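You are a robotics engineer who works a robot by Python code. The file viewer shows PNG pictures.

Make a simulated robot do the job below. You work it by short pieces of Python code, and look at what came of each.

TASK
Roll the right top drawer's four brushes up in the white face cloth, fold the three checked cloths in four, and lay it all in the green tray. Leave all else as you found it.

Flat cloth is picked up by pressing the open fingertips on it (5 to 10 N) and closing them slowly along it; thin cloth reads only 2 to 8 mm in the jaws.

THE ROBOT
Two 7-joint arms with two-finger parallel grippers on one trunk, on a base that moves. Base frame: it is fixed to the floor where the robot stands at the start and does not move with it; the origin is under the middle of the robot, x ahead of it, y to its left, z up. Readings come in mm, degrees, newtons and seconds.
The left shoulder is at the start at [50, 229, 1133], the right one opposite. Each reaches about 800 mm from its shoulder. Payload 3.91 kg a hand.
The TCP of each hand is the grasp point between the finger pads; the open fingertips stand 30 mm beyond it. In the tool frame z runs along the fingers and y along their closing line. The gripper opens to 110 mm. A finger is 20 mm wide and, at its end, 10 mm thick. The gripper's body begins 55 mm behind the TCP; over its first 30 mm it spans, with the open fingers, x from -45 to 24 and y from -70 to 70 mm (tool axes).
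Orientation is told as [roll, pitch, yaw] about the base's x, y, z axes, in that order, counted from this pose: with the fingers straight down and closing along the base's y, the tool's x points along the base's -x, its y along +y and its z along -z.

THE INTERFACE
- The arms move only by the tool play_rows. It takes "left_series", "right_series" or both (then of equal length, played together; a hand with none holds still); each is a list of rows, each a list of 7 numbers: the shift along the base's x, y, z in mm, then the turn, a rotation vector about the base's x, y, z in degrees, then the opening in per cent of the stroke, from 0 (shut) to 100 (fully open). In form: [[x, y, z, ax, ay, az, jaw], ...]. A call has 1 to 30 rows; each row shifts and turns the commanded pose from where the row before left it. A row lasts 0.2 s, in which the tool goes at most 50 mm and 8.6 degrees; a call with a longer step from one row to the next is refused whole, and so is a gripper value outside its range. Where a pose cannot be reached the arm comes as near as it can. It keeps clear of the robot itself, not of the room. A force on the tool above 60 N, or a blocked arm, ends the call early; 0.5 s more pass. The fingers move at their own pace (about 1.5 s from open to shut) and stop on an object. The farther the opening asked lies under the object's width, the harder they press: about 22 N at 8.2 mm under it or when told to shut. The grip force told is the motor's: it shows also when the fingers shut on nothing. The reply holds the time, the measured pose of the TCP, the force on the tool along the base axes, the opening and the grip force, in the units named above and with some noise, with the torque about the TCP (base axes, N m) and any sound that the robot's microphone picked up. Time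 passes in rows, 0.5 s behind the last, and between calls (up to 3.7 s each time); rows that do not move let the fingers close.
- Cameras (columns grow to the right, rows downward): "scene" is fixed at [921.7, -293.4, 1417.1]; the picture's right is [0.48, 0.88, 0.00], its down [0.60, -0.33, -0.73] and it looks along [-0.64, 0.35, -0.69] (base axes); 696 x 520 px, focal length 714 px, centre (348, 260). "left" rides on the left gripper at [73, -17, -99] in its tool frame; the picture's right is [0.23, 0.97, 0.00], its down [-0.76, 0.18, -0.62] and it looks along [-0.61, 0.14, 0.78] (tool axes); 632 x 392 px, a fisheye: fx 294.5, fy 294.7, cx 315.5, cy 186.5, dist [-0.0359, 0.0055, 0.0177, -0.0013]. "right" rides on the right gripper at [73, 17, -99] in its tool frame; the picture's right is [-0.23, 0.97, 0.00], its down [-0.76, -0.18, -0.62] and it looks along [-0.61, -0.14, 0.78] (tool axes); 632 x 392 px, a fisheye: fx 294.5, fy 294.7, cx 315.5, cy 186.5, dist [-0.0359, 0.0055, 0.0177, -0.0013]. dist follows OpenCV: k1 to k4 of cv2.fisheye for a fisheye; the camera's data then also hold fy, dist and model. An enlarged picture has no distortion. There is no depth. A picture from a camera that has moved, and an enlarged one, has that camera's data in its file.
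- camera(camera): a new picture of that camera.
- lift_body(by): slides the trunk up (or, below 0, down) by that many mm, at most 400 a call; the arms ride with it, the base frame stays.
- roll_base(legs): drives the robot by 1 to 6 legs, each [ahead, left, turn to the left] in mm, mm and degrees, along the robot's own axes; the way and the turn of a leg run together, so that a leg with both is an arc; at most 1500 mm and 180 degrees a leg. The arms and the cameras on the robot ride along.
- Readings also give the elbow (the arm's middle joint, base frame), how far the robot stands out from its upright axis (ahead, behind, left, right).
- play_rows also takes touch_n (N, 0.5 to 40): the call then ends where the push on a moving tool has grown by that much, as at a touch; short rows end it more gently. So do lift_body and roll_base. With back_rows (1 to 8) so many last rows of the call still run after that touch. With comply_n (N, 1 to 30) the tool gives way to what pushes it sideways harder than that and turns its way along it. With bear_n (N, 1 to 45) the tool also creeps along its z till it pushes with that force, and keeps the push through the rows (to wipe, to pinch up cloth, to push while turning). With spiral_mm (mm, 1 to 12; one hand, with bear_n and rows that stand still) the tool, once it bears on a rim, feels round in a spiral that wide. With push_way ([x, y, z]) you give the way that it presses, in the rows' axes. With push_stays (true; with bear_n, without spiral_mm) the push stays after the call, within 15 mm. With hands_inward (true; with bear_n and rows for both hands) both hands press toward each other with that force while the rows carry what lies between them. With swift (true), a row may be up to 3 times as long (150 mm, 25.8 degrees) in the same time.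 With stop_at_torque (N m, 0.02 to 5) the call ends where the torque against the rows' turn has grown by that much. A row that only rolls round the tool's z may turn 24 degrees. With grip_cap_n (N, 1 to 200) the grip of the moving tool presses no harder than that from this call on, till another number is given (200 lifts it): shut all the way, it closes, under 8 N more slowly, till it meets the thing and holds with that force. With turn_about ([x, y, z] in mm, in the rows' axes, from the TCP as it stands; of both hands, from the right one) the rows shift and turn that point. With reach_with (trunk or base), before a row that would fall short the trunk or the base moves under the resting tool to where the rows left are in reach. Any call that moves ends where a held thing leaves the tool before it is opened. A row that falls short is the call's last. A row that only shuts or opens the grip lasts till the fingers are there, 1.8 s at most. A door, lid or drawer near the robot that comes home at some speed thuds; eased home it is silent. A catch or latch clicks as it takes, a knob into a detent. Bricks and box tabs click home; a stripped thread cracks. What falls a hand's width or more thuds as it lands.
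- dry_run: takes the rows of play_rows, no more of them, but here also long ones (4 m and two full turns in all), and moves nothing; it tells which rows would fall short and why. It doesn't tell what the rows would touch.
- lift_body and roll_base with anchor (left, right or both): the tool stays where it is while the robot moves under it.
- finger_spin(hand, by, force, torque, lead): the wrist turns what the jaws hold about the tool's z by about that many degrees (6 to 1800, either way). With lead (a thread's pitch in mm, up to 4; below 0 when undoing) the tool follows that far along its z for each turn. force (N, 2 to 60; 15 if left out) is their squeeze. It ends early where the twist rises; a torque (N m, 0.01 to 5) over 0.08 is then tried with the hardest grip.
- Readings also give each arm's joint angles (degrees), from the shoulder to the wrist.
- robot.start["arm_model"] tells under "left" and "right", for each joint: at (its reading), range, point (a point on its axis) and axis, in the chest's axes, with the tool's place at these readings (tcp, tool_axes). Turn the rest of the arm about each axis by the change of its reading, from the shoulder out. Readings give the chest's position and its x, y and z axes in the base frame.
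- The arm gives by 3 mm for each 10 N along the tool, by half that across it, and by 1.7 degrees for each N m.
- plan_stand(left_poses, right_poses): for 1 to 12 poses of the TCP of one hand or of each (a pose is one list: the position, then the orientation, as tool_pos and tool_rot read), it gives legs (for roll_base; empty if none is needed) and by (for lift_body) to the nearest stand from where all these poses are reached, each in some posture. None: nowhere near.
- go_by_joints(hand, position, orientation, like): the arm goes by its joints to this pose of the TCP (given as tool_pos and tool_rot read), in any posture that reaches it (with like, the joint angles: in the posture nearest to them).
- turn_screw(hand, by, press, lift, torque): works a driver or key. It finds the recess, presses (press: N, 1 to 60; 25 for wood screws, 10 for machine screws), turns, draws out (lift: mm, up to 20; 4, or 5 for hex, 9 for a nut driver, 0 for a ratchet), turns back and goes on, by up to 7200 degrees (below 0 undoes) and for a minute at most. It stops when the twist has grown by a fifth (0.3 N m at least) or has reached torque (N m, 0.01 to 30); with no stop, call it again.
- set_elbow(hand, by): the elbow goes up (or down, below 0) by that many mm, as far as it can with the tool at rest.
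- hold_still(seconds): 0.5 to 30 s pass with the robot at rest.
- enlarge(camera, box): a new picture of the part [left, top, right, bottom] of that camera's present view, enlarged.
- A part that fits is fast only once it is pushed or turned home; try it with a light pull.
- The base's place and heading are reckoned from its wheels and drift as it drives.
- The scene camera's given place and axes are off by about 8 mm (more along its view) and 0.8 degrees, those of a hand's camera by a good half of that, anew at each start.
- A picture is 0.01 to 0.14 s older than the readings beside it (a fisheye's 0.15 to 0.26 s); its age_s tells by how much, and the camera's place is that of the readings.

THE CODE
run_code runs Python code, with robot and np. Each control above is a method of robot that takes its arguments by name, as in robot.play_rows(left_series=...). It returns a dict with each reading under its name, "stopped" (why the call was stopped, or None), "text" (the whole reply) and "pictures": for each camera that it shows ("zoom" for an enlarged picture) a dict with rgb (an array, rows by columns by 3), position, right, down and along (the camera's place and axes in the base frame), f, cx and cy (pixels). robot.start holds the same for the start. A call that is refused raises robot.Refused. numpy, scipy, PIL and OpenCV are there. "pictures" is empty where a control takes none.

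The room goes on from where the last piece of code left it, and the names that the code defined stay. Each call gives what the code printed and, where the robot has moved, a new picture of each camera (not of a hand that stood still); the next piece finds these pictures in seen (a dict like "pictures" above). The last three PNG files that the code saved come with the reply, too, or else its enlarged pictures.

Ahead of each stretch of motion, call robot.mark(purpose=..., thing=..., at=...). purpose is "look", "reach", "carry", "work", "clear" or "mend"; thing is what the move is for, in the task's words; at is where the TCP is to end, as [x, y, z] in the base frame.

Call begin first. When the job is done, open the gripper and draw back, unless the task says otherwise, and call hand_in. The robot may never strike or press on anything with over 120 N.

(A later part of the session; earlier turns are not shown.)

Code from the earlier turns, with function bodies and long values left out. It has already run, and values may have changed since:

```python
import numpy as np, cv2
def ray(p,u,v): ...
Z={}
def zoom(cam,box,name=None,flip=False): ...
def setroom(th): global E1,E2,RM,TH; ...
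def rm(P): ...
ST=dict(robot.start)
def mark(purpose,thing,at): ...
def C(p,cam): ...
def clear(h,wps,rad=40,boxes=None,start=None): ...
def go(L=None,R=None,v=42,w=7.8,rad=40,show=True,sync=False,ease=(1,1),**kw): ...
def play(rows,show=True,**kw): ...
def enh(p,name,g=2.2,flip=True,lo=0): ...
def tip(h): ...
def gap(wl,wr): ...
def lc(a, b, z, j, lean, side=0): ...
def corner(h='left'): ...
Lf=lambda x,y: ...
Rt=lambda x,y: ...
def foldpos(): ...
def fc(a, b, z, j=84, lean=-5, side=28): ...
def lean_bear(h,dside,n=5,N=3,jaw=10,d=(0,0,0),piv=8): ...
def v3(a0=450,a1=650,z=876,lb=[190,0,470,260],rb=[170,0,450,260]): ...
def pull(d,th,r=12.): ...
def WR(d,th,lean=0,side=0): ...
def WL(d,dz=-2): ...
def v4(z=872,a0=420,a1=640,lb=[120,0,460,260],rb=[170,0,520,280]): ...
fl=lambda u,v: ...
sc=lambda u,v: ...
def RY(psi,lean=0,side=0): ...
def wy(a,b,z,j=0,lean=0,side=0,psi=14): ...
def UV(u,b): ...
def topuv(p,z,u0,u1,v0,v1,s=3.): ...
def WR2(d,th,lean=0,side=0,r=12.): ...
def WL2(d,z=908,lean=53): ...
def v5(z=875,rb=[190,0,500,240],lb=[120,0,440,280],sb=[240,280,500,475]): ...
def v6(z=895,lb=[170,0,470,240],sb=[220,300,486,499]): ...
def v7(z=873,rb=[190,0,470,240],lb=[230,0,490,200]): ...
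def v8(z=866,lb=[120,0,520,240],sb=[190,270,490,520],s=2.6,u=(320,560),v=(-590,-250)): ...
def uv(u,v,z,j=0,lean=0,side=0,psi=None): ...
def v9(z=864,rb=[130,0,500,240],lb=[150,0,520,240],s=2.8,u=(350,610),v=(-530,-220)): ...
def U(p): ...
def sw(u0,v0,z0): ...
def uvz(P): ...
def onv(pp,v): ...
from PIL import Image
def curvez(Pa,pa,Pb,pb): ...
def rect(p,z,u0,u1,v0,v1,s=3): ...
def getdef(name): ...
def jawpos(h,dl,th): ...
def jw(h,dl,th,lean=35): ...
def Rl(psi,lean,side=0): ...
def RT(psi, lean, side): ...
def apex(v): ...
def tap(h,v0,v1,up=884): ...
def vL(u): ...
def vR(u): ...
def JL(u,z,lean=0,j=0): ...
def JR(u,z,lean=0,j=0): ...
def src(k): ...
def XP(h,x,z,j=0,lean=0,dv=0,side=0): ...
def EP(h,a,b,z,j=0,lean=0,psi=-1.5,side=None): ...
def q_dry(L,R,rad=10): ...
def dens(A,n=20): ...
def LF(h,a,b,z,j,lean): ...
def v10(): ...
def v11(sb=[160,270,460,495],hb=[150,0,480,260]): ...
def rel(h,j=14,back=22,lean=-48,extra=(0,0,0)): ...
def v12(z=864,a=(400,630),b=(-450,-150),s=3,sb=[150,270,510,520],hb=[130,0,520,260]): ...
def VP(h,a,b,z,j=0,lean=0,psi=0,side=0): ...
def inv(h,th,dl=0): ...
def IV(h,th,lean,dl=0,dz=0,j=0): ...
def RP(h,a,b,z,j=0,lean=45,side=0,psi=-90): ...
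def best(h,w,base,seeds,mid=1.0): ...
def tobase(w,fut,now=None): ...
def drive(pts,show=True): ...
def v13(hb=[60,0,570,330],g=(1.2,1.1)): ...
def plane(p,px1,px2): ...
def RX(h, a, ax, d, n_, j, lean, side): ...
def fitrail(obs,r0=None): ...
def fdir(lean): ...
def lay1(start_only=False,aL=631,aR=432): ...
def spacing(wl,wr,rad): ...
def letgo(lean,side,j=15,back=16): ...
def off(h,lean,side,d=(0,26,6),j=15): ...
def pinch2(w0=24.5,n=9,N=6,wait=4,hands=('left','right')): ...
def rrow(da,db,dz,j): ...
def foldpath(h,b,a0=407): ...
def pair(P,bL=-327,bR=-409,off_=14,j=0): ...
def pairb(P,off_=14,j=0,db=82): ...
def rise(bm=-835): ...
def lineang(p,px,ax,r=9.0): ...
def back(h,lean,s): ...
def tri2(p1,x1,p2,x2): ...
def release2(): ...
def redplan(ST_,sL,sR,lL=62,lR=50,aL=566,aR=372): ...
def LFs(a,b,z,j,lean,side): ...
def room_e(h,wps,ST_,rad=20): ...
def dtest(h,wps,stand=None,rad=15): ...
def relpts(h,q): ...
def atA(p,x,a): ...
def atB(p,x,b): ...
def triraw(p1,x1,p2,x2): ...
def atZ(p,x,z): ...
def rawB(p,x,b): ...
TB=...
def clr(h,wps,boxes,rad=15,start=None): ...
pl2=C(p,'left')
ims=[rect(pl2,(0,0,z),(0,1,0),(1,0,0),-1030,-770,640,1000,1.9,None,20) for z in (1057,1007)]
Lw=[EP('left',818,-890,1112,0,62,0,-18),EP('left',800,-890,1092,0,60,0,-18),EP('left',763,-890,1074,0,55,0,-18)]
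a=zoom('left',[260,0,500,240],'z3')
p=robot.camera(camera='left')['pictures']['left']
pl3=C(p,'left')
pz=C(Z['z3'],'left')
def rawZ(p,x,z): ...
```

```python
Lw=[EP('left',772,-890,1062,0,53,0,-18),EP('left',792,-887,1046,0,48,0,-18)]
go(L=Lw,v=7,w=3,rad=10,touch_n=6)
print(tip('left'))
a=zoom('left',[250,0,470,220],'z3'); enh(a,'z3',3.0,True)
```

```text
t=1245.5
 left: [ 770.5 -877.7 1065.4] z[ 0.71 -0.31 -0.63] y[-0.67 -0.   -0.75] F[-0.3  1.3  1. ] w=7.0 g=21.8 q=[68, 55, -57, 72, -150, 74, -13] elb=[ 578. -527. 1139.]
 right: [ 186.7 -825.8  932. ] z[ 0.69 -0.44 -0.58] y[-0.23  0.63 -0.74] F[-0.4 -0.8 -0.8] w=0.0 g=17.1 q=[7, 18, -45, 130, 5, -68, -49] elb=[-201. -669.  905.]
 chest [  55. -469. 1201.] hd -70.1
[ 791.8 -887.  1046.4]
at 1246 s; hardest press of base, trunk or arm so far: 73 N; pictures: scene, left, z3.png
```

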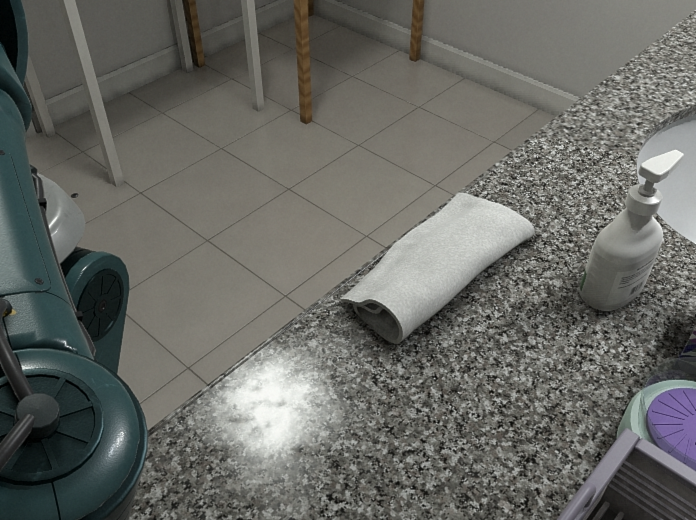

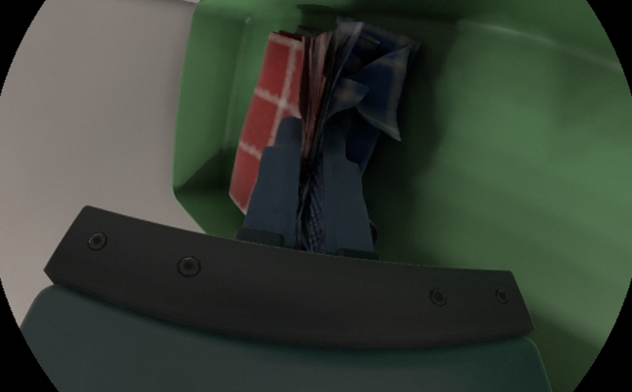

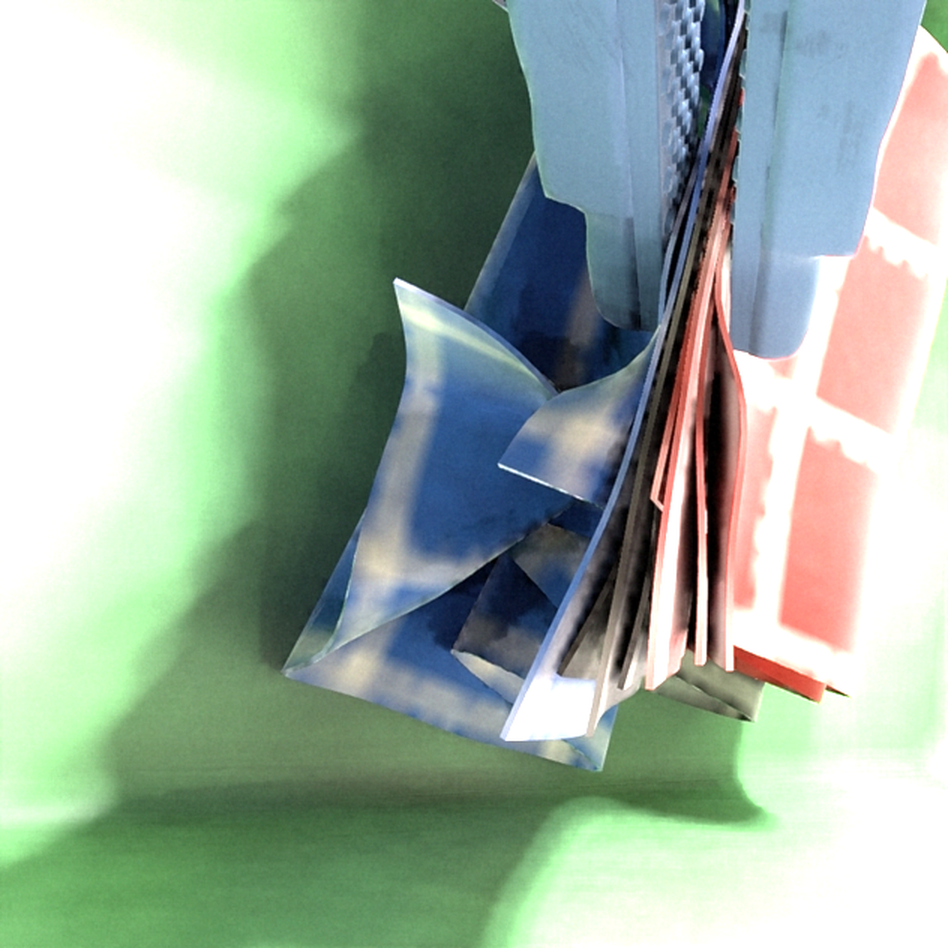

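```python
pz=C(Z['z3'],'left'); print(rm(pz['position']).round())
for n,x in [('S bottom',(283,675)),('blue fold',(600,770)),('corner',(395,280)),('side mid',(355,530)),('black fold',(755,720)),('red fold',(825,700)),('inner',(453,650)),('underside',(500,230))]:
    print(n,[atZ(pz,x,z) for z in (1013,1023,1033,1043)])
```

```text
[ 697. -913. 1147.]
S bottom [array([ 763., -947., 1013.]), array([ 758., -945., 1023.]), array([ 753., -942., 1033.]), array([ 748., -940., 1043.])]
blue fold [array([ 821., -959., 1013.]), array([ 812., -955., 1023.]), array([ 802., -952., 1033.]), array([ 793., -949., 1043.])]
corner [array([ 761., -895., 1013.]), array([ 756., -897., 1023.]), array([ 751., -898., 1033.]), array([ 746., -899., 1043.])]
side mid [array([ 767., -929., 1013.]), array([ 761., -928., 1023.]), array([ 756., -927., 1033.]), array([ 751., -926., 1043.])]
black fold [array([ 857., -951., 1013.]), array([ 845., -948., 1023.]), array([ 833., -945., 1033.]), array([ 821., -943., 1043.])]
red fold [array([ 877., -947., 1013.]), array([ 863., -945., 1023.]), array([ 850., -942., 1033.]), array([ 837., -940., 1043.])]
inner [array([ 787., -943., 1013.]), array([ 781., -941., 1023.]), array([ 774., -939., 1033.]), array([ 767., -936., 1043.])]
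underside [array([ 775., -883., 1013.]), array([ 769., -885., 1023.]), array([ 763., -887., 1033.]), array([ 758., -890., 1043.])]
at 1246 s; hardest press of base, trunk or arm so far: 73 N; pictures: none, as the robot has not moved
```

```python
Lw=[EP('left',778,-890,1085,0,54,0,-18),EP('left',815,-890,1130,0,60,0,-18),EP('left',858,-890,1122,0,60,0,-18),EP('left',852,-890,1100,0,60,0,-18),EP('left',820,-895,1087,0,58,0,-18),EP('left',782,-902,1076,0,55,0,-19)]
print(dtest('left',Lw)); clear('left',Lw,15,{**TB,'wall':[(-500,1000),(-1100,-974),(0,2500)]})
mark('mend','three folded checked cloths',Lw[-1][0])
go(L=Lw,v=12,w=4,rad=15)
print(tip('left'))
a=zoom('left',[250,0,470,220],'z3'); enh(a,'z3',3.0,True)
```

```text
(8, 'every row is in reach', [70, 53, -59, 75, -157, 75, -11], 5)
{'frontwall': (18, 0), 'wall': (18, 592), 'floor': (32, 0)}
t=1252.0
 left: [ 758.6 -891.5 1092.1] z[ 0.77 -0.33 -0.54] y[-0.57  0.   -0.82] F[-0.1  1.3  1.1] w=7.0 g=21.8 q=[70, 54, -58, 75, -157, 75, -11] elb=[ 576. -535. 1142.]
 right: [ 186.7 -825.8  932. ] z[ 0.69 -0.44 -0.58] y[-0.23  0.63 -0.74] F[-0.5 -0.9 -0.8] w=0.0 g=17.0 q=[7, 18, -45, 130, 5, -68, -49] elb=[-201. -669.  905.]
 chest [  55. -469. 1201.] hd -70.1
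[ 781.8 -901.4 1075.8]
at 1252 s; hardest press of base, trunk or arm so far: 73 N; pictures: scene, left, z3.png
```

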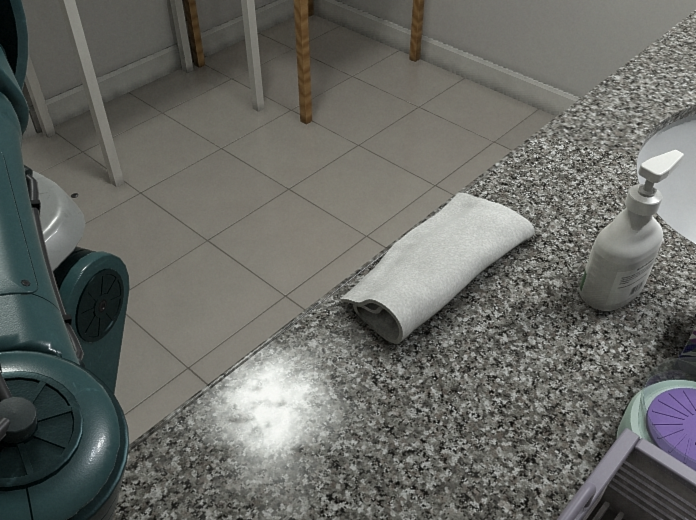

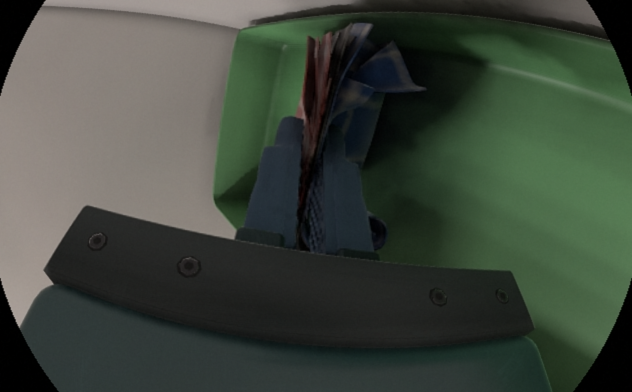

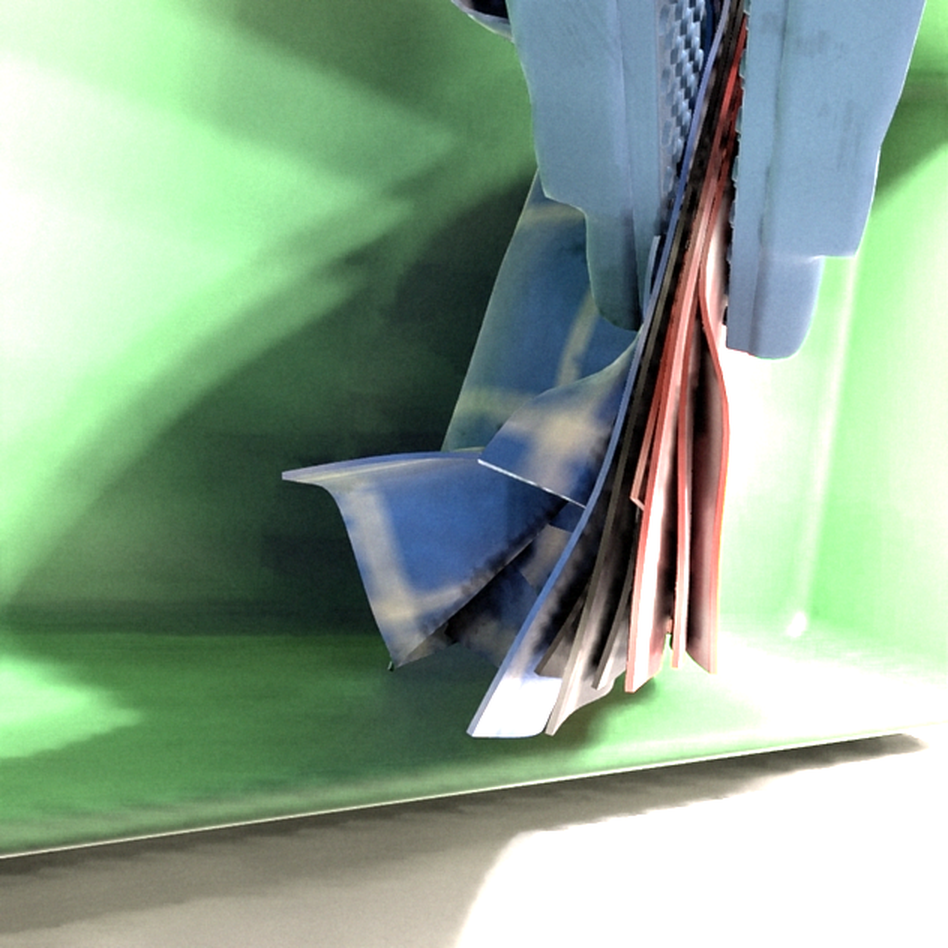

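```python
pz=C(Z['z3'],'left'); print(rm(pz['position']).round(),tip('left'))
for n,x in [('corner',(283,475)),('stripe on side',(372,612)),('apex',(393,667)),('front mid',(480,453)),('underside edge',(447,440)),('underside top',(535,178)),('inner corner',(478,461))]:
    print(n,[atZ(pz,x,z) for z in (1013,1023,1033,1043,1053,1063)])
a=zoom('left',[340,20,440,120],'z1'); enh(a,'z1',4.0,True)
```

```text
[ 675. -925. 1165.] [ 781.8 -901.4 1075.8]
corner [array([ 763., -941., 1013.]), array([ 757., -940., 1023.]), array([ 751., -938., 1033.]), array([ 746., -937., 1043.]), array([ 740., -936., 1053.]), array([ 734., -935., 1063.])]
stripe on side [array([ 787., -960., 1013.]), array([ 780., -958., 1023.]), array([ 772., -955., 1033.]), array([ 765., -953., 1043.]), array([ 758., -951., 1053.]), array([ 750., -948., 1063.])]
apex [array([ 795., -969., 1013.]), array([ 787., -966., 1023.]), array([ 779., -963., 1033.]), array([ 771., -960., 1043.]), array([ 763., -957., 1053.]), array([ 755., -954., 1063.])]
front mid [array([ 801., -932., 1013.]), array([ 793., -931., 1023.]), array([ 784., -931., 1033.]), array([ 776., -930., 1043.]), array([ 768., -930., 1053.]), array([ 760., -929., 1063.])]
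underside edge [array([ 792., -931., 1013.]), array([ 785., -930., 1023.]), array([ 777., -930., 1033.]), array([ 769., -929., 1043.]), array([ 762., -929., 1053.]), array([ 754., -929., 1063.])]
underside top [array([ 796., -878., 1013.]), array([ 788., -881., 1023.]), array([ 780., -884., 1033.]), array([ 772., -887., 1043.]), array([ 764., -891., 1053.]), array([ 756., -894., 1063.])]
inner corner [array([ 801., -933., 1013.]), array([ 793., -933., 1023.]), array([ 784., -932., 1033.]), array([ 776., -932., 1043.]), array([ 768., -931., 1053.]), array([ 760., -930., 1063.])]
at 1254 s; hardest press of base, trunk or arm so far: 73 N; pictures: z1.png
```

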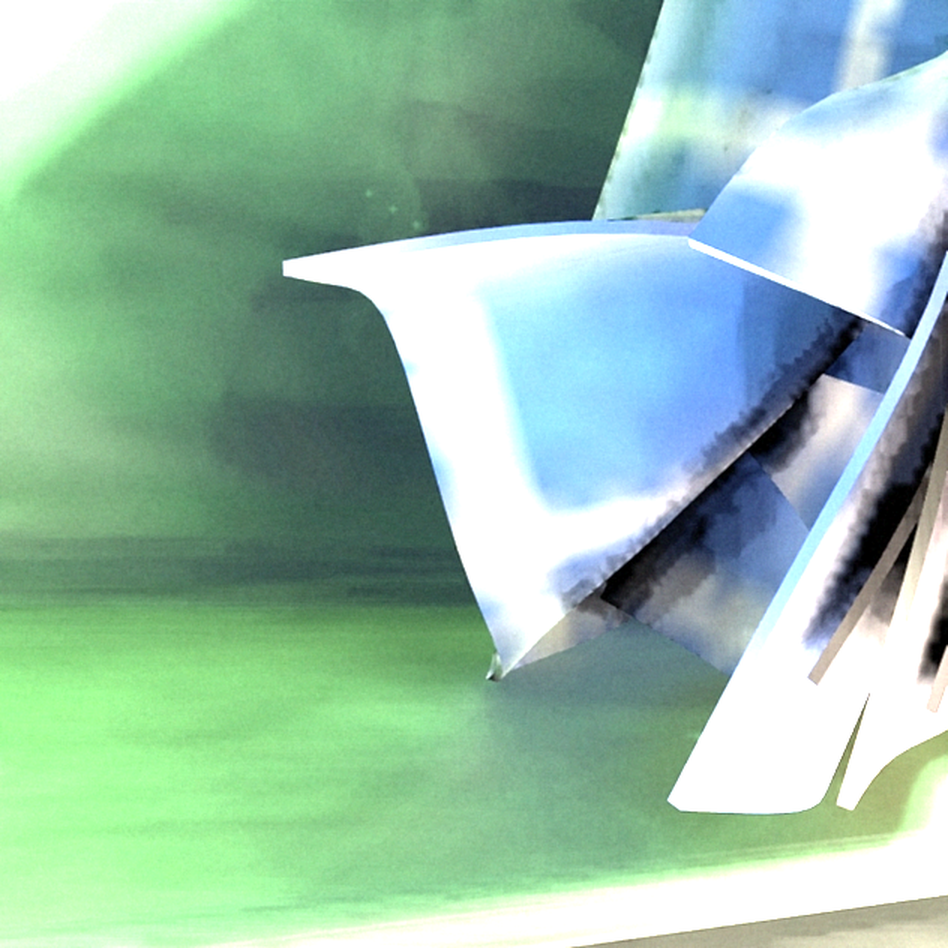

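```python
Lw=[EP('left',765,-899,1066,0,53,0,-19),EP('left',750,-894,1056,0,51,0,-18)]
go(L=Lw,v=7,w=3,rad=10,show=False)
print(tip('left'))
a=zoom('left',[250,0,470,220],'z3'); enh(a,'z3',3.0,True)
pz=C(a,'left')
```

```text
[ 749.5 -895.1 1056.5]
at 1259 s; hardest press of base, trunk or arm so far: 73 N; pictures: scene, left, z3.png
```

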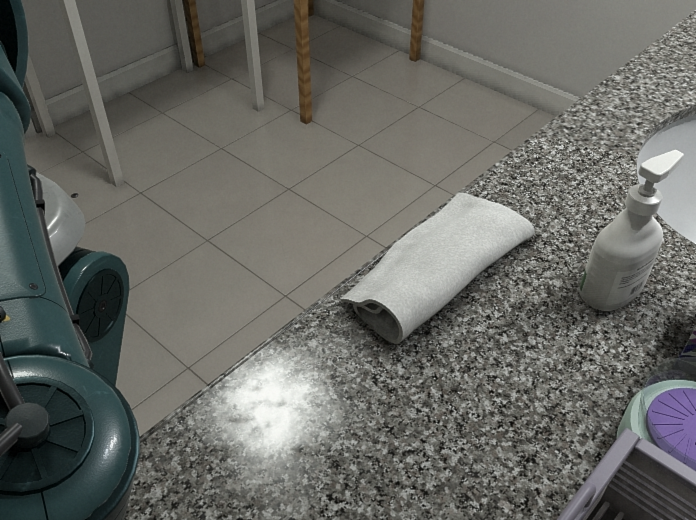

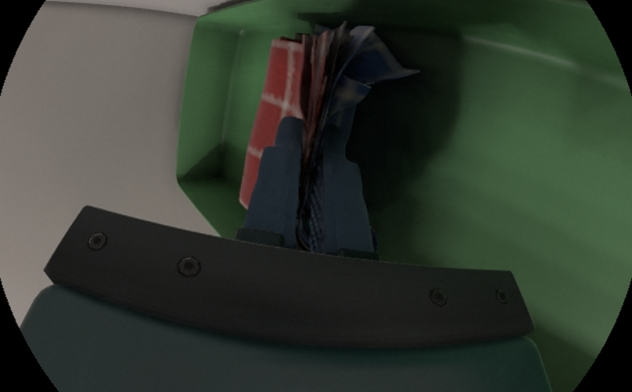

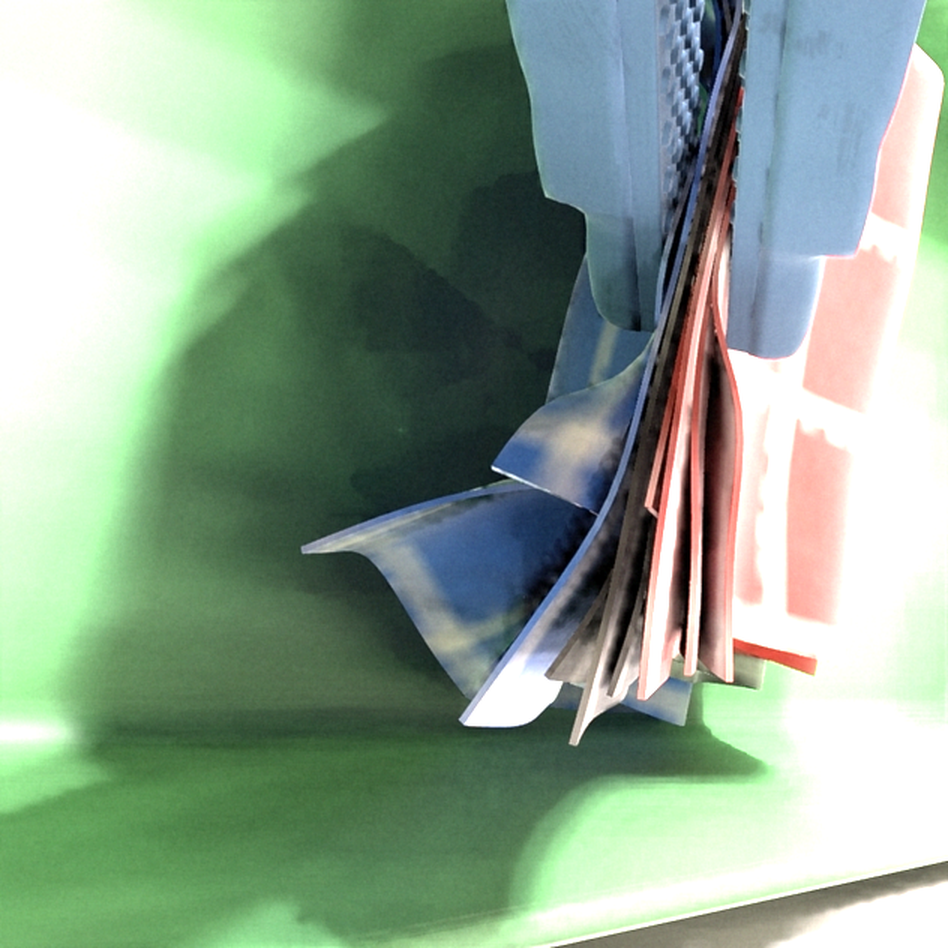

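```python
for n,x in [('corner',(303,550)),('blue fold',(685,725)),('red fold',(815,672))]:
    print(n,[atZ(pz,x,z) for z in (1013,1023,1033,1043)])
Lw=[EP('left',738,-890,1047,0,48,0,-18),EP('left',729,-885,1038,0,45,0,-18)]
clear('left',Lw,10,TB)
go(L=Lw,v=6,w=3,rad=10,show=False,touch_n=6)
print(tip('left'))
a=zoom('left',[230,0,450,220],'z3'); enh(a,'z3',3.0,True)
pz=C(a,'left')
```

```text
corner [array([ 724., -941., 1013.]), array([ 719., -940., 1023.]), array([ 714., -938., 1033.]), array([ 708., -937., 1043.])]
blue fold [array([ 813., -964., 1013.]), array([ 801., -961., 1023.]), array([ 789., -958., 1033.]), array([ 778., -955., 1043.])]
red fold [array([ 853., -954., 1013.]), array([ 838., -951., 1023.]), array([ 824., -949., 1033.]), array([ 809., -947., 1043.])]
{'frontwall': (14, 200), 'wall': (31, 4), 'floor': (24, 200)}
[ 729.3 -885.6 1037.4]
at 1262 s; hardest press of base, trunk or arm so far: 73 N; pictures: scene, left, z3.png
```

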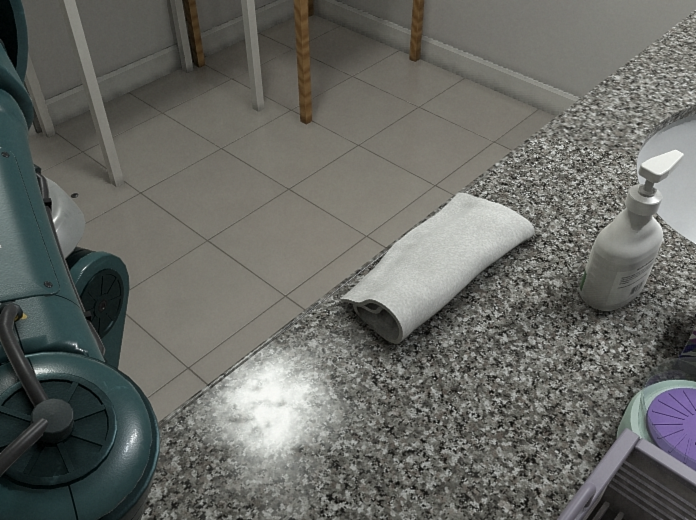

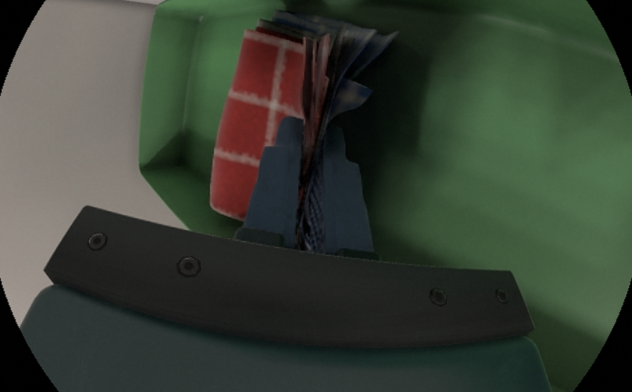

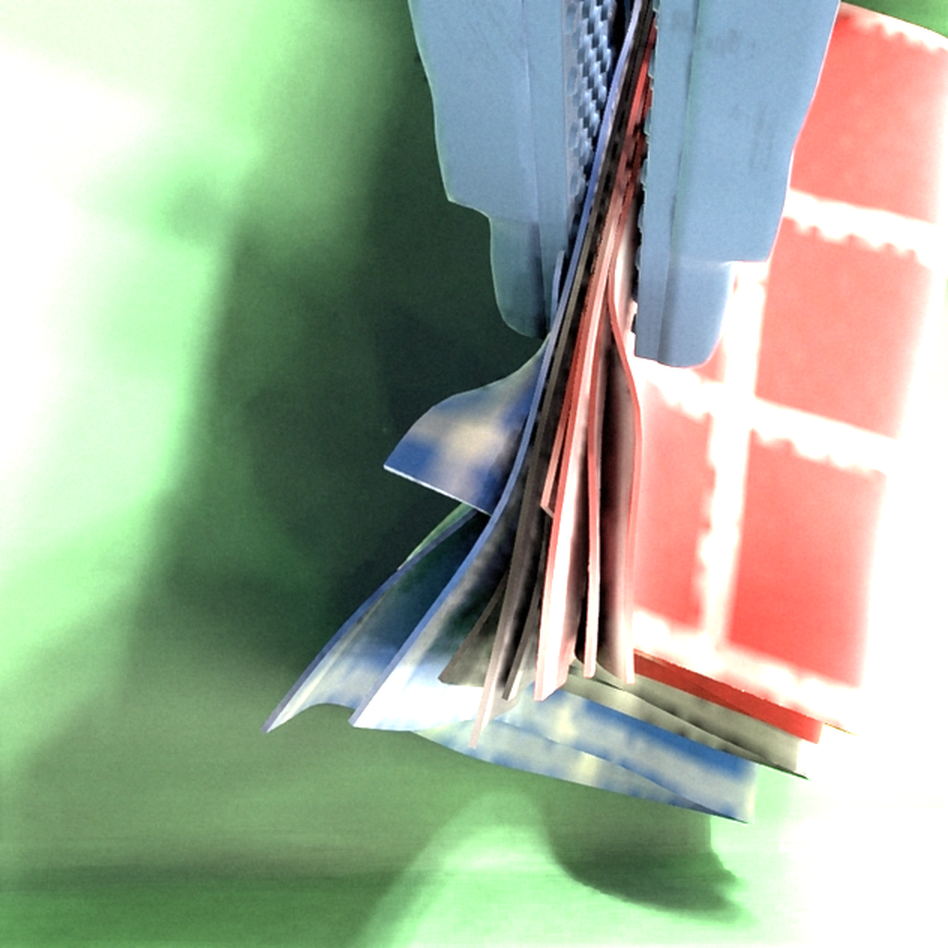

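```python
Lw=[EP('left',722,-885,1029,0,45,0,-18)]
go(L=Lw,v=5,w=3,rad=5,show=False,touch_n=4)
print(tip('left'),ST['stopped'],rm(ST['left_force']).round(1))
t0=tip('left'); lo=t0+np.array([-2.5,0,-2.5])
Lw=[LFs(lo[0]-1,lo[1],lo[2]+1,24,45,-18),LFs(lo[0]-22,lo[1],lo[2]+2,28,45,-18),LFs(lo[0]-48,lo[1]-2,lo[2]+14,28,45,-18),LFs(lo[0]-55,lo[1]-4,lo[2]+45,24,42,-18)]
clear('left',Lw,10,TB)
mark('clear','three folded checked cloths',Lw[-1][0])
go(L=Lw,v=7,w=3,rad=10)
print(tip('left'))
a=zoom('left',[180,0,460,250],'z3'); enh(a,'z3',2.4,True)
pz=C(a,'left')
```

```text
[ 722.4 -884.1 1029.2] None [-0.2  1.2  1.1]
{'frontwall': (11, 0), 'wall': (37, 400), 'floor': (13, 100)}
t=1268.9
 left: [ 655.1 -879.3 1100.4] z[ 0.64 -0.31 -0.7 ] y[-0.74 -0.   -0.67] F[-0.3  1.2  0.9] w=25.7 g=0.0 q=[70, 53, -55, 91, -146, 94, -4] elb=[ 575. -537. 1142.]
 right: [ 186.7 -825.8  932. ] z[ 0.69 -0.44 -0.58] y[-0.23  0.63 -0.74] F[-0.4 -0.8 -0.8] w=0.0 g=17.5 q=[7, 18, -45, 130, 5, -68, -49] elb=[-201. -669.  905.]
 chest [  55. -469. 1201.] hd -70.1
[ 674.2 -888.7 1079.3]
at 1269 s; hardest press of base, trunk or arm so far: 73 N; pictures: scene, left, z3.png
```

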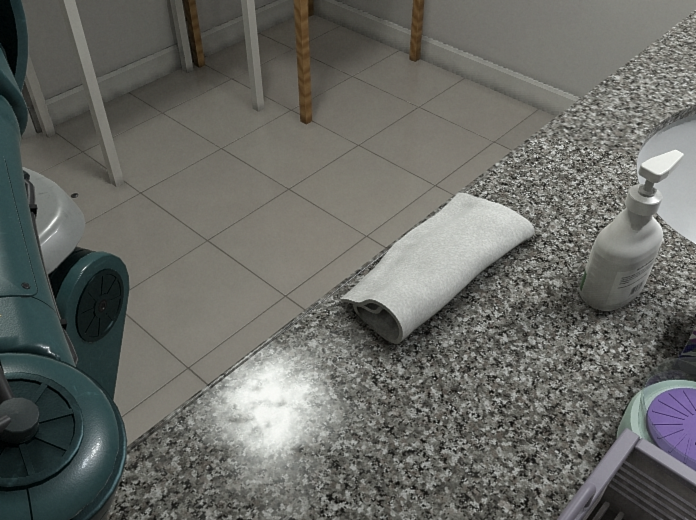

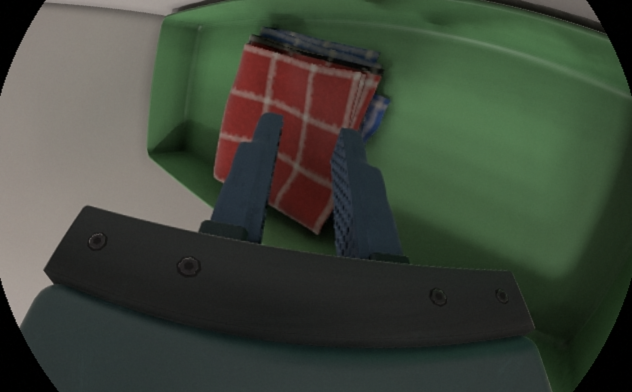

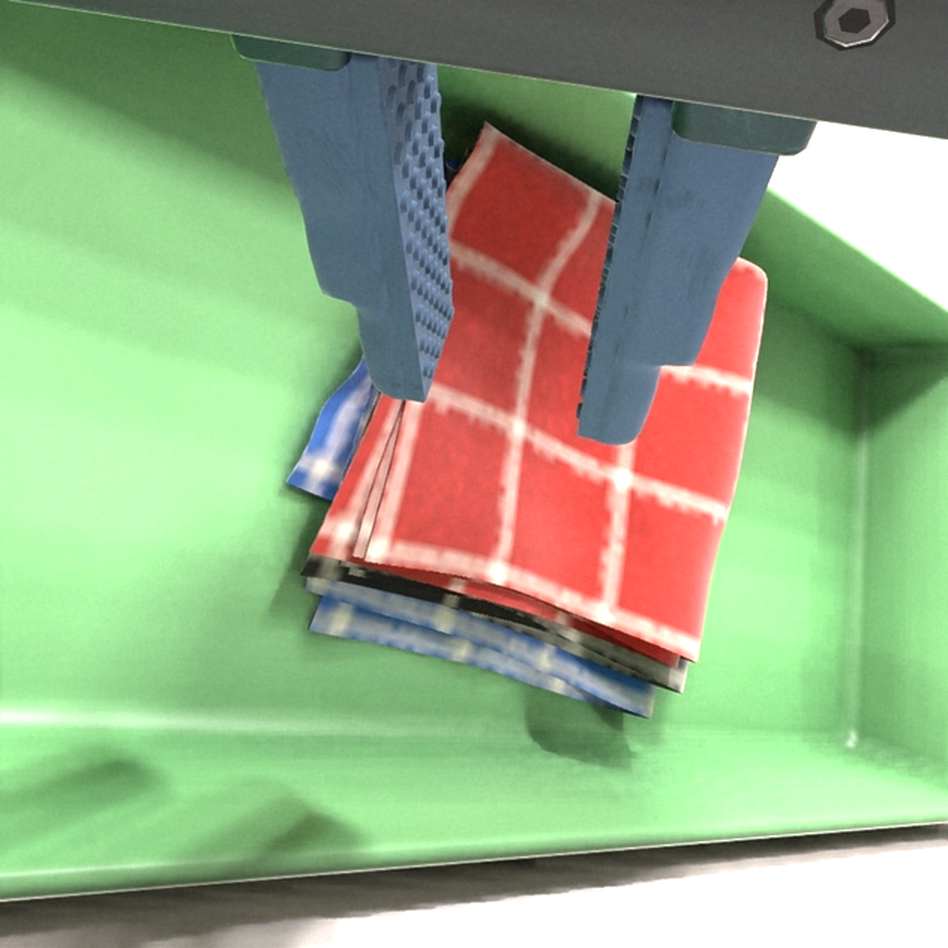

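```python
p=robot.camera(camera='left')['pictures']['left']; Tl4=p; pl4=C(p,'left'); print(rm(pl4['position']).round())
ims=[rect(pl4,(0,0,z),(0,1,0),(1,0,0),-1000,-760,440,960,1.8,None,20) for z in (1013,1028)]
Image.fromarray(np.clip(np.hstack(ims)*1.8,0,255).astype(np.uint8)).save('t1.png')
a=zoom('left',[470,150,632,392],'z1'); enh(a,'z1',2.6,True)
```

```text
[ 590. -915. 1189.]
at 1269 s; hardest press of base, trunk or arm so far: 73 N; pictures: t1.png, z1.png
```

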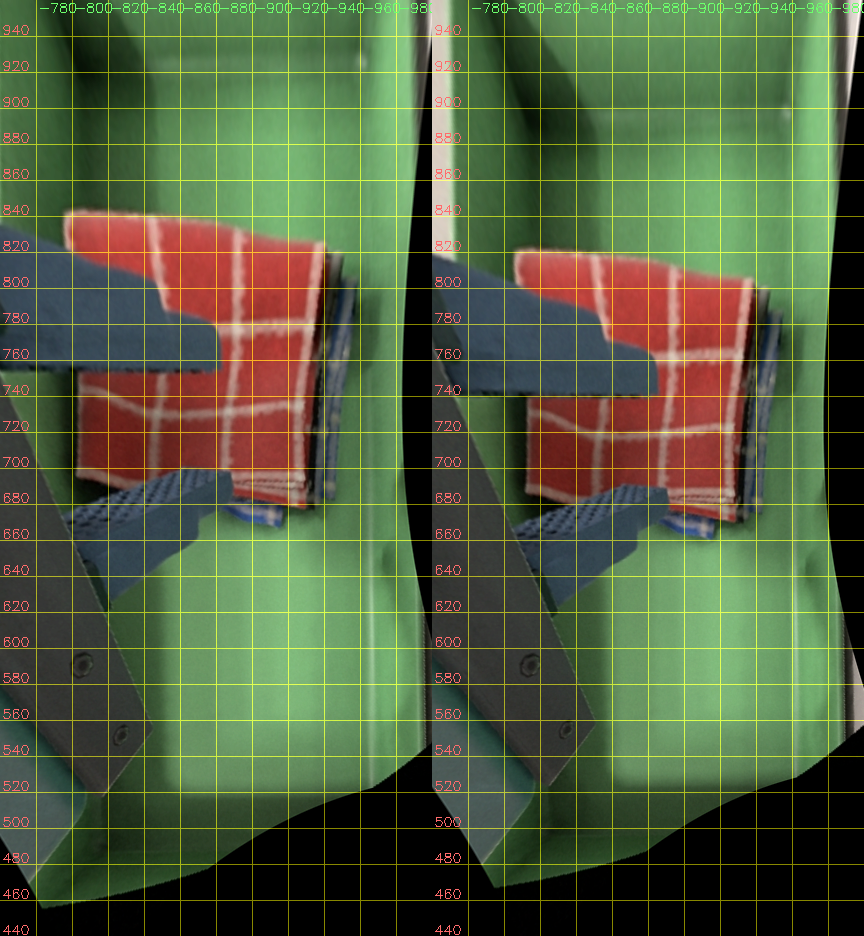

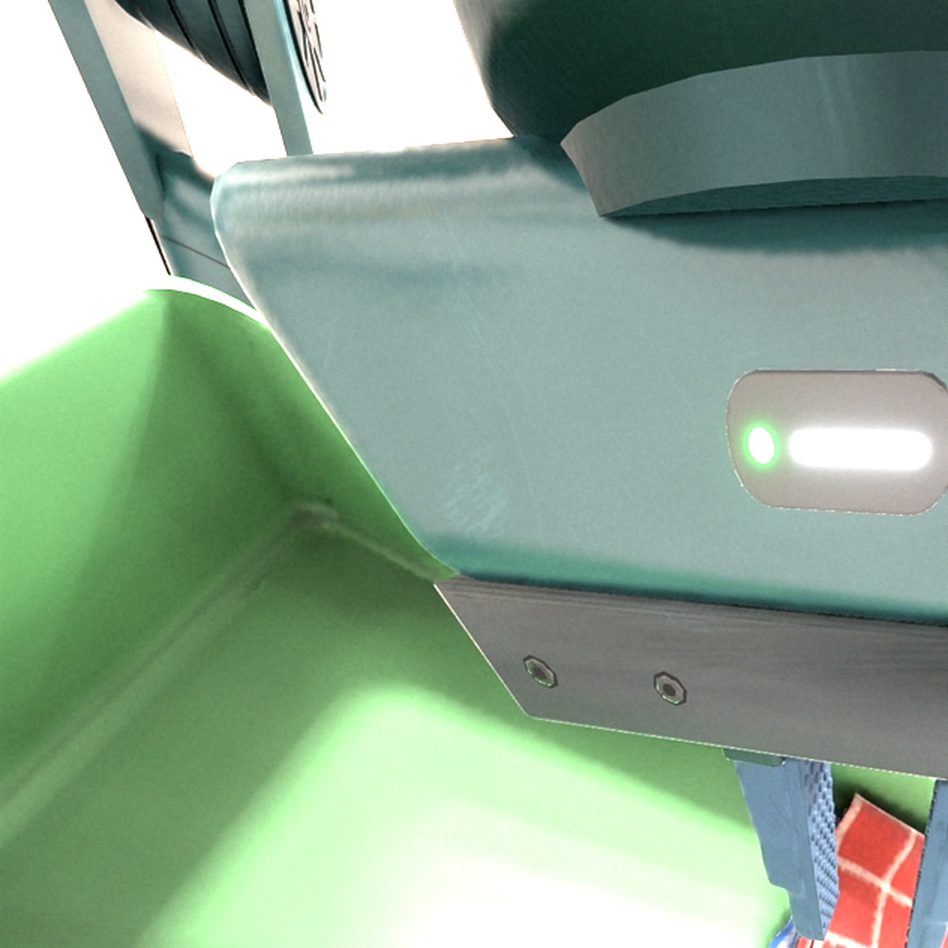

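```python
pn=C(Z['z1'],'left')
for z in (1008,1012,1016): print('floor corner',atZ(pn,(305,510),z),atZ(pn,(0,820),z),atZ(pn,(430,575),z))
for z in (1057,1062,1067): print('rim corner',atZ(pn,(168,290),z),atZ(pn,(0,380),z),atZ(pn,(262,325),z))
for z in (1057,1062,1067): print('far rim',rawZ(pl4,(148,151),z),rawZ(pl4,(164,17),z))
def tri3(p1,x1,p2,x2): return triraw(p1,x1,p2,x2)
print(tri3(pl4,(148,151),pl3,(207,180)),tri3(pl4,(164,17),pl3,(232,17)))
Lw=[EP('left',715,-885,1085,8,32,0,-12),EP('left',745,-880,1050,0,25,0,-8)]
print(dtest('left',Lw+[EP('left',745,-880,1022,0,25,0,-8),EP('left',830,-884,1022,0,25,0,-8)]))
clear('left',Lw+[EP('left',745,-880,1022,0,25,0,-8),EP('left',830,-884,1022,0,25,0,-8)],10,{**TB,'wall':[(-500,1000),(-1100,-974),(0,2500)]})
```

```text
floor corner [ 485. -813. 1008.] [ 488. -918. 1008.] [ 513. -811. 1008.]
floor corner [ 487. -815. 1012.] [ 490. -918. 1012.] [ 514. -814. 1012.]
floor corner [ 489. -817. 1016.] [ 492. -918. 1016.] [ 516. -816. 1016.]
rim corner [ 481. -811. 1057.] [ 481. -847. 1057.] [ 490. -805. 1057.]
rim corner [ 485. -815. 1062.] [ 485. -850. 1062.] [ 494. -809. 1062.]
rim corner [ 489. -819. 1067.] [ 489. -852. 1067.] [ 498. -813. 1067.]
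far rim [ 935. -801. 1057.] [ 942. -968. 1057.]
far rim [ 922. -806. 1062.] [ 929. -966. 1062.]
far rim [ 909. -810. 1067.] [ 916. -964. 1067.]
[ 891. -816. 1073.] [ 905. -963. 1070.]
(8, 'every row is in reach', [89, 30, -54, 7, -138, 71, -44], 5)
{'frontwall': (28, 324), 'wall': (10, 400), 'floor': (12, 400)}
at 1269 s; hardest press of base, trunk or arm so far: 73 N; pictures: scene
```

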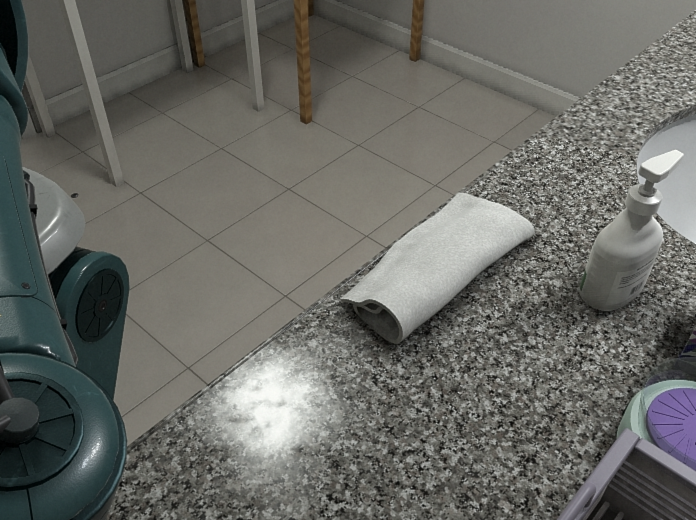

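```python
Lw=[EP('left',715,-885,1078,6,38,0,-16),EP('left',745,-880,1052,0,35,0,-14)]
chk=Lw+[EP('left',745,-880,1020,0,35,0,-14),EP('left',828,-885,1020,0,35,0,-14)]
print(dtest('left',chk)); clear('left',chk,10,{**TB,'frontwall':[(465,928),(-813,-803),(1000,1068)],'wall':[(-500,1000),(-1100,-974),(0,2500)]})
mark('reach','three folded checked cloths',EP('left',745,-880,1022,0,35,0,-14)[0])
go(L=Lw,v=18,w=4,rad=20,show=False)
r=play({'left_series':[rrow(0,0,-5,0)]*8},touch_n=2.5)
print(tip('left'))
a=zoom('left',[180,0,460,250],'z3'); enh(a,'z3',2.4,True)
```

```text
(7, 'every row is in reach', [74, 47, -53, 48, -140, 72, -28], 18)
{'frontwall': (4, 308), 'wall': (23, 400), 'floor': (7, 312)}
t=1273.0 STOP: stopped in row 8 (left hand): the force on the tool changed by as much as was asked; the commanded pose now lies on the row's line, as far along as the tool got
 left: [ 727.6 -872.  1040.7] z[ 0.56 -0.24 -0.79] y[-0.82  0.   -0.57] F[-0.2  1.1  2.3] w=0.0 g=17.9 q=[67, 53, -54, 74, -141, 83, -12] elb=[ 574. -535. 1133.]
 right: [ 186.5 -825.8  932. ] z[ 0.69 -0.44 -0.58] y[-0.23  0.63 -0.74] F[-0.4 -0.8 -0.9] w=0.0 g=17.5 q=[7, 18, -45, 130, 5, -68, -49] elb=[-201. -669.  905.]
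 chest [  54. -469. 1201.] hd -70.1
[ 744.3 -879.3 1016.9]
at 1273 s; hardest press of base, trunk or arm so far: 73 N; pictures: scene, left, z3.png
```

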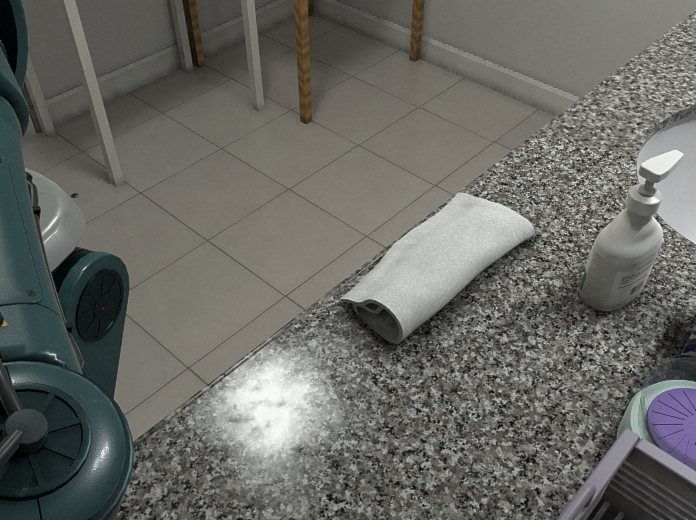

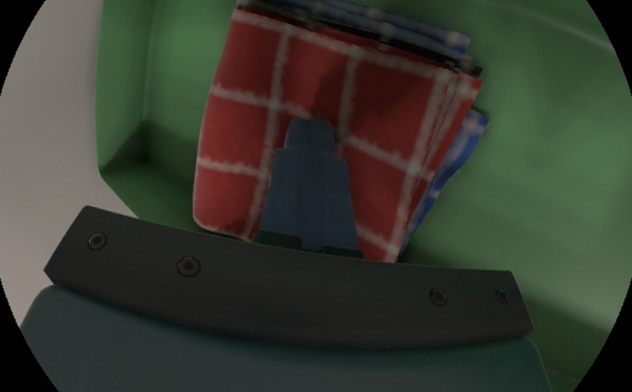

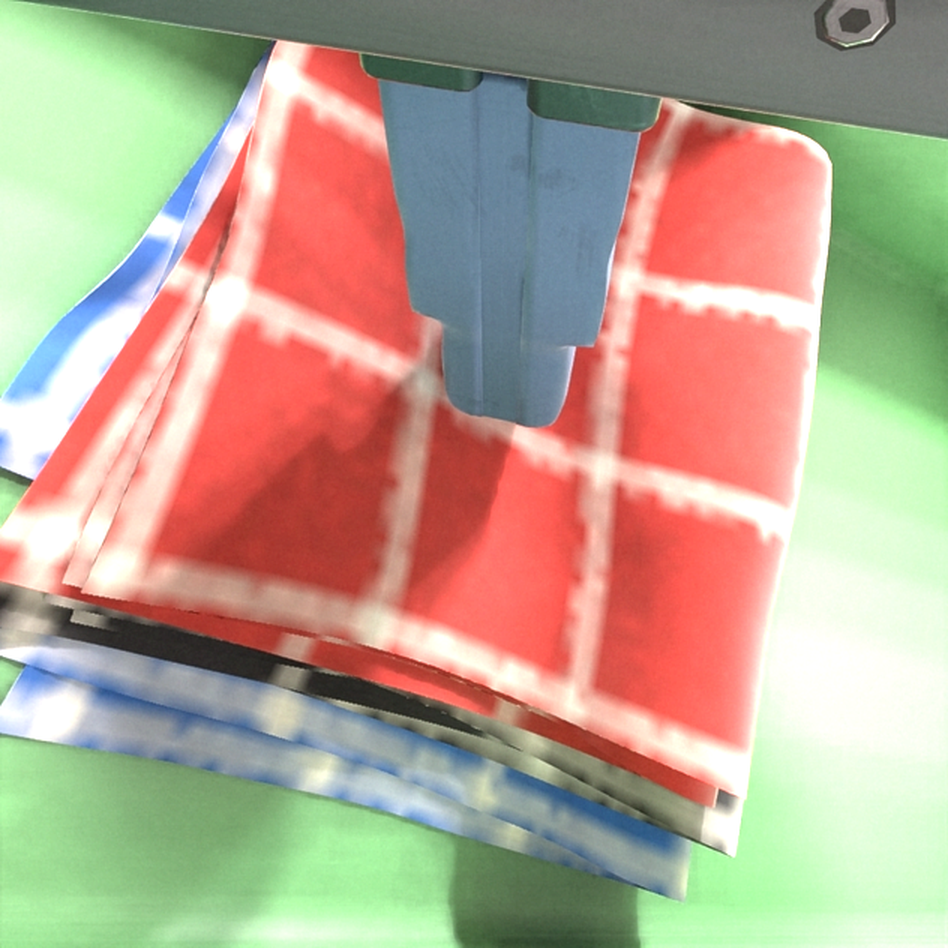

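```python
print([ (k,ST[k]) for k in ST if 'torque' in k and 'left' in k])
mark('work','three folded checked cloths',EP('left',826,-885,1016,0,35,0,-14)[0])
rows=[rrow(0,0,0,0)]*2+[rrow(d,-d*.12,0,0) for d in (2,4,6,6,4,3)]
r=play({'left_series':rows},bear_n=3.5,push_way=[0,0,-1])
print(tip('left'),[ (k,ST[k]) for k in ST if 'torque' in k and 'left' in k])
a=zoom('left',[180,0,460,250],'z3'); enh(a,'z3',2.4,True)
```

```text
[('left_torque', [-0.08, -0.05, -0.08])]
t=1275.1
 left: [ 751.9 -876.2 1040.3] z[ 0.56 -0.24 -0.8 ] y[-0.82  0.   -0.57] F[-1.2  1.2  3.2] w=0.0 g=17.6 q=[69, 51, -54, 67, -141, 80, -16] elb=[ 572. -544. 1137.]
 right: [ 186.5 -825.8  932.1] z[ 0.69 -0.44 -0.58] y[-0.23  0.63 -0.74] F[-0.5 -0.7 -0.9] w=0.0 g=17.2 q=[7, 18, -45, 130, 5, -68, -49] elb=[-201. -669.  905.]
 chest [  54. -469. 1201.] hd -70.1
[ 768.5 -883.5 1016.4] [('left_torque', [-0.08, -0.01, -0.08])]
at 1275 s; hardest press of base, trunk or arm so far: 73 N; pictures: scene, left, z3.png
```

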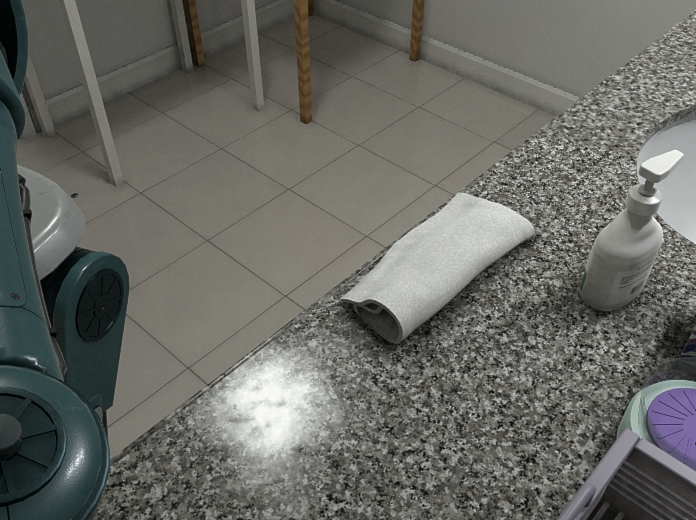

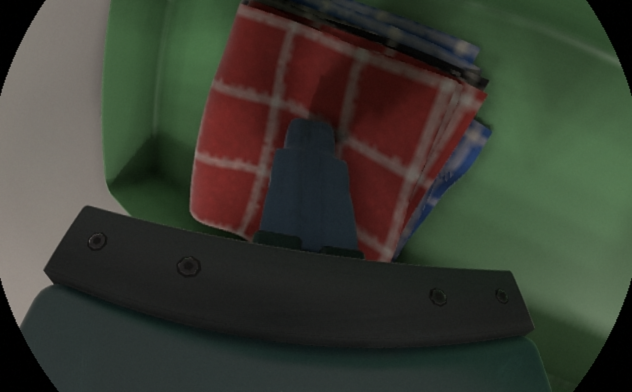

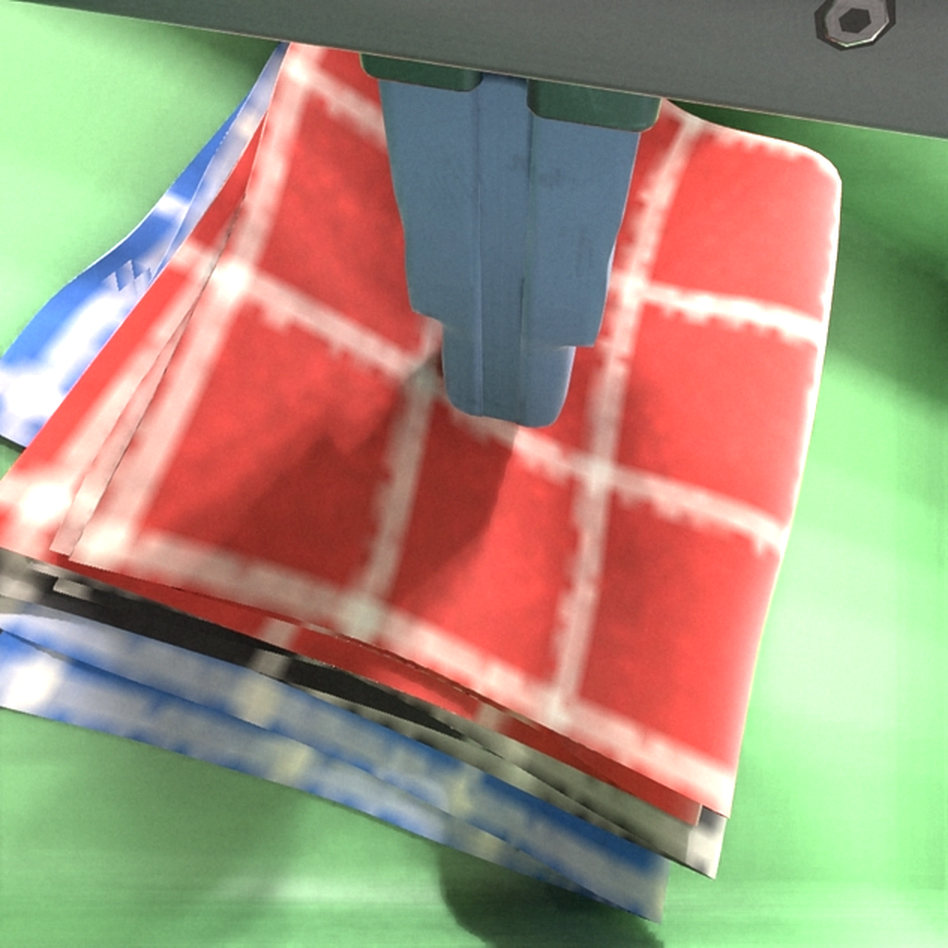

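```python
t0=tip('left')
Lw=[EP('left',t0[0]+54,t0[1]+1,t0[2],0,35,6,-15.5)]
clear('left',Lw,10,{**TB,'wall':[(-500,1000),(-1100,-974),(0,2500)]})
go(L=Lw,v=6,w=3,rad=5,bear_n=4,push_way=[0,0,-1])
print(tip('left'))
a=zoom('left',[100,0,520,270],'z3'); enh(a,'z3',2.4,True)
```

```text
{'frontwall': (15, 0), 'wall': (21, 100), 'floor': (4, 100)}
t=1277.8
 left: [ 804.9 -875.6 1039.9] z[ 0.57 -0.21 -0.79] y[-0.82 -0.09 -0.57] F[-1.3  1.   3.9] w=0.0 g=16.9 q=[73, 47, -54, 49, -142, 74, -20] elb=[ 563. -570. 1147.]
 right: [ 186.4 -825.7  932.2] z[ 0.69 -0.44 -0.58] y[-0.23  0.63 -0.74] F[-0.3 -0.8 -0.9] w=0.0 g=17.4 q=[7, 18, -45, 130, 5, -68, -49] elb=[-201. -669.  905.]
 chest [  54. -469. 1201.] hd -70.1
[ 822.1 -881.9 1016.1]
at 1278 s; hardest press of base, trunk or arm so far: 73 N; pictures: scene, left, z3.png
```

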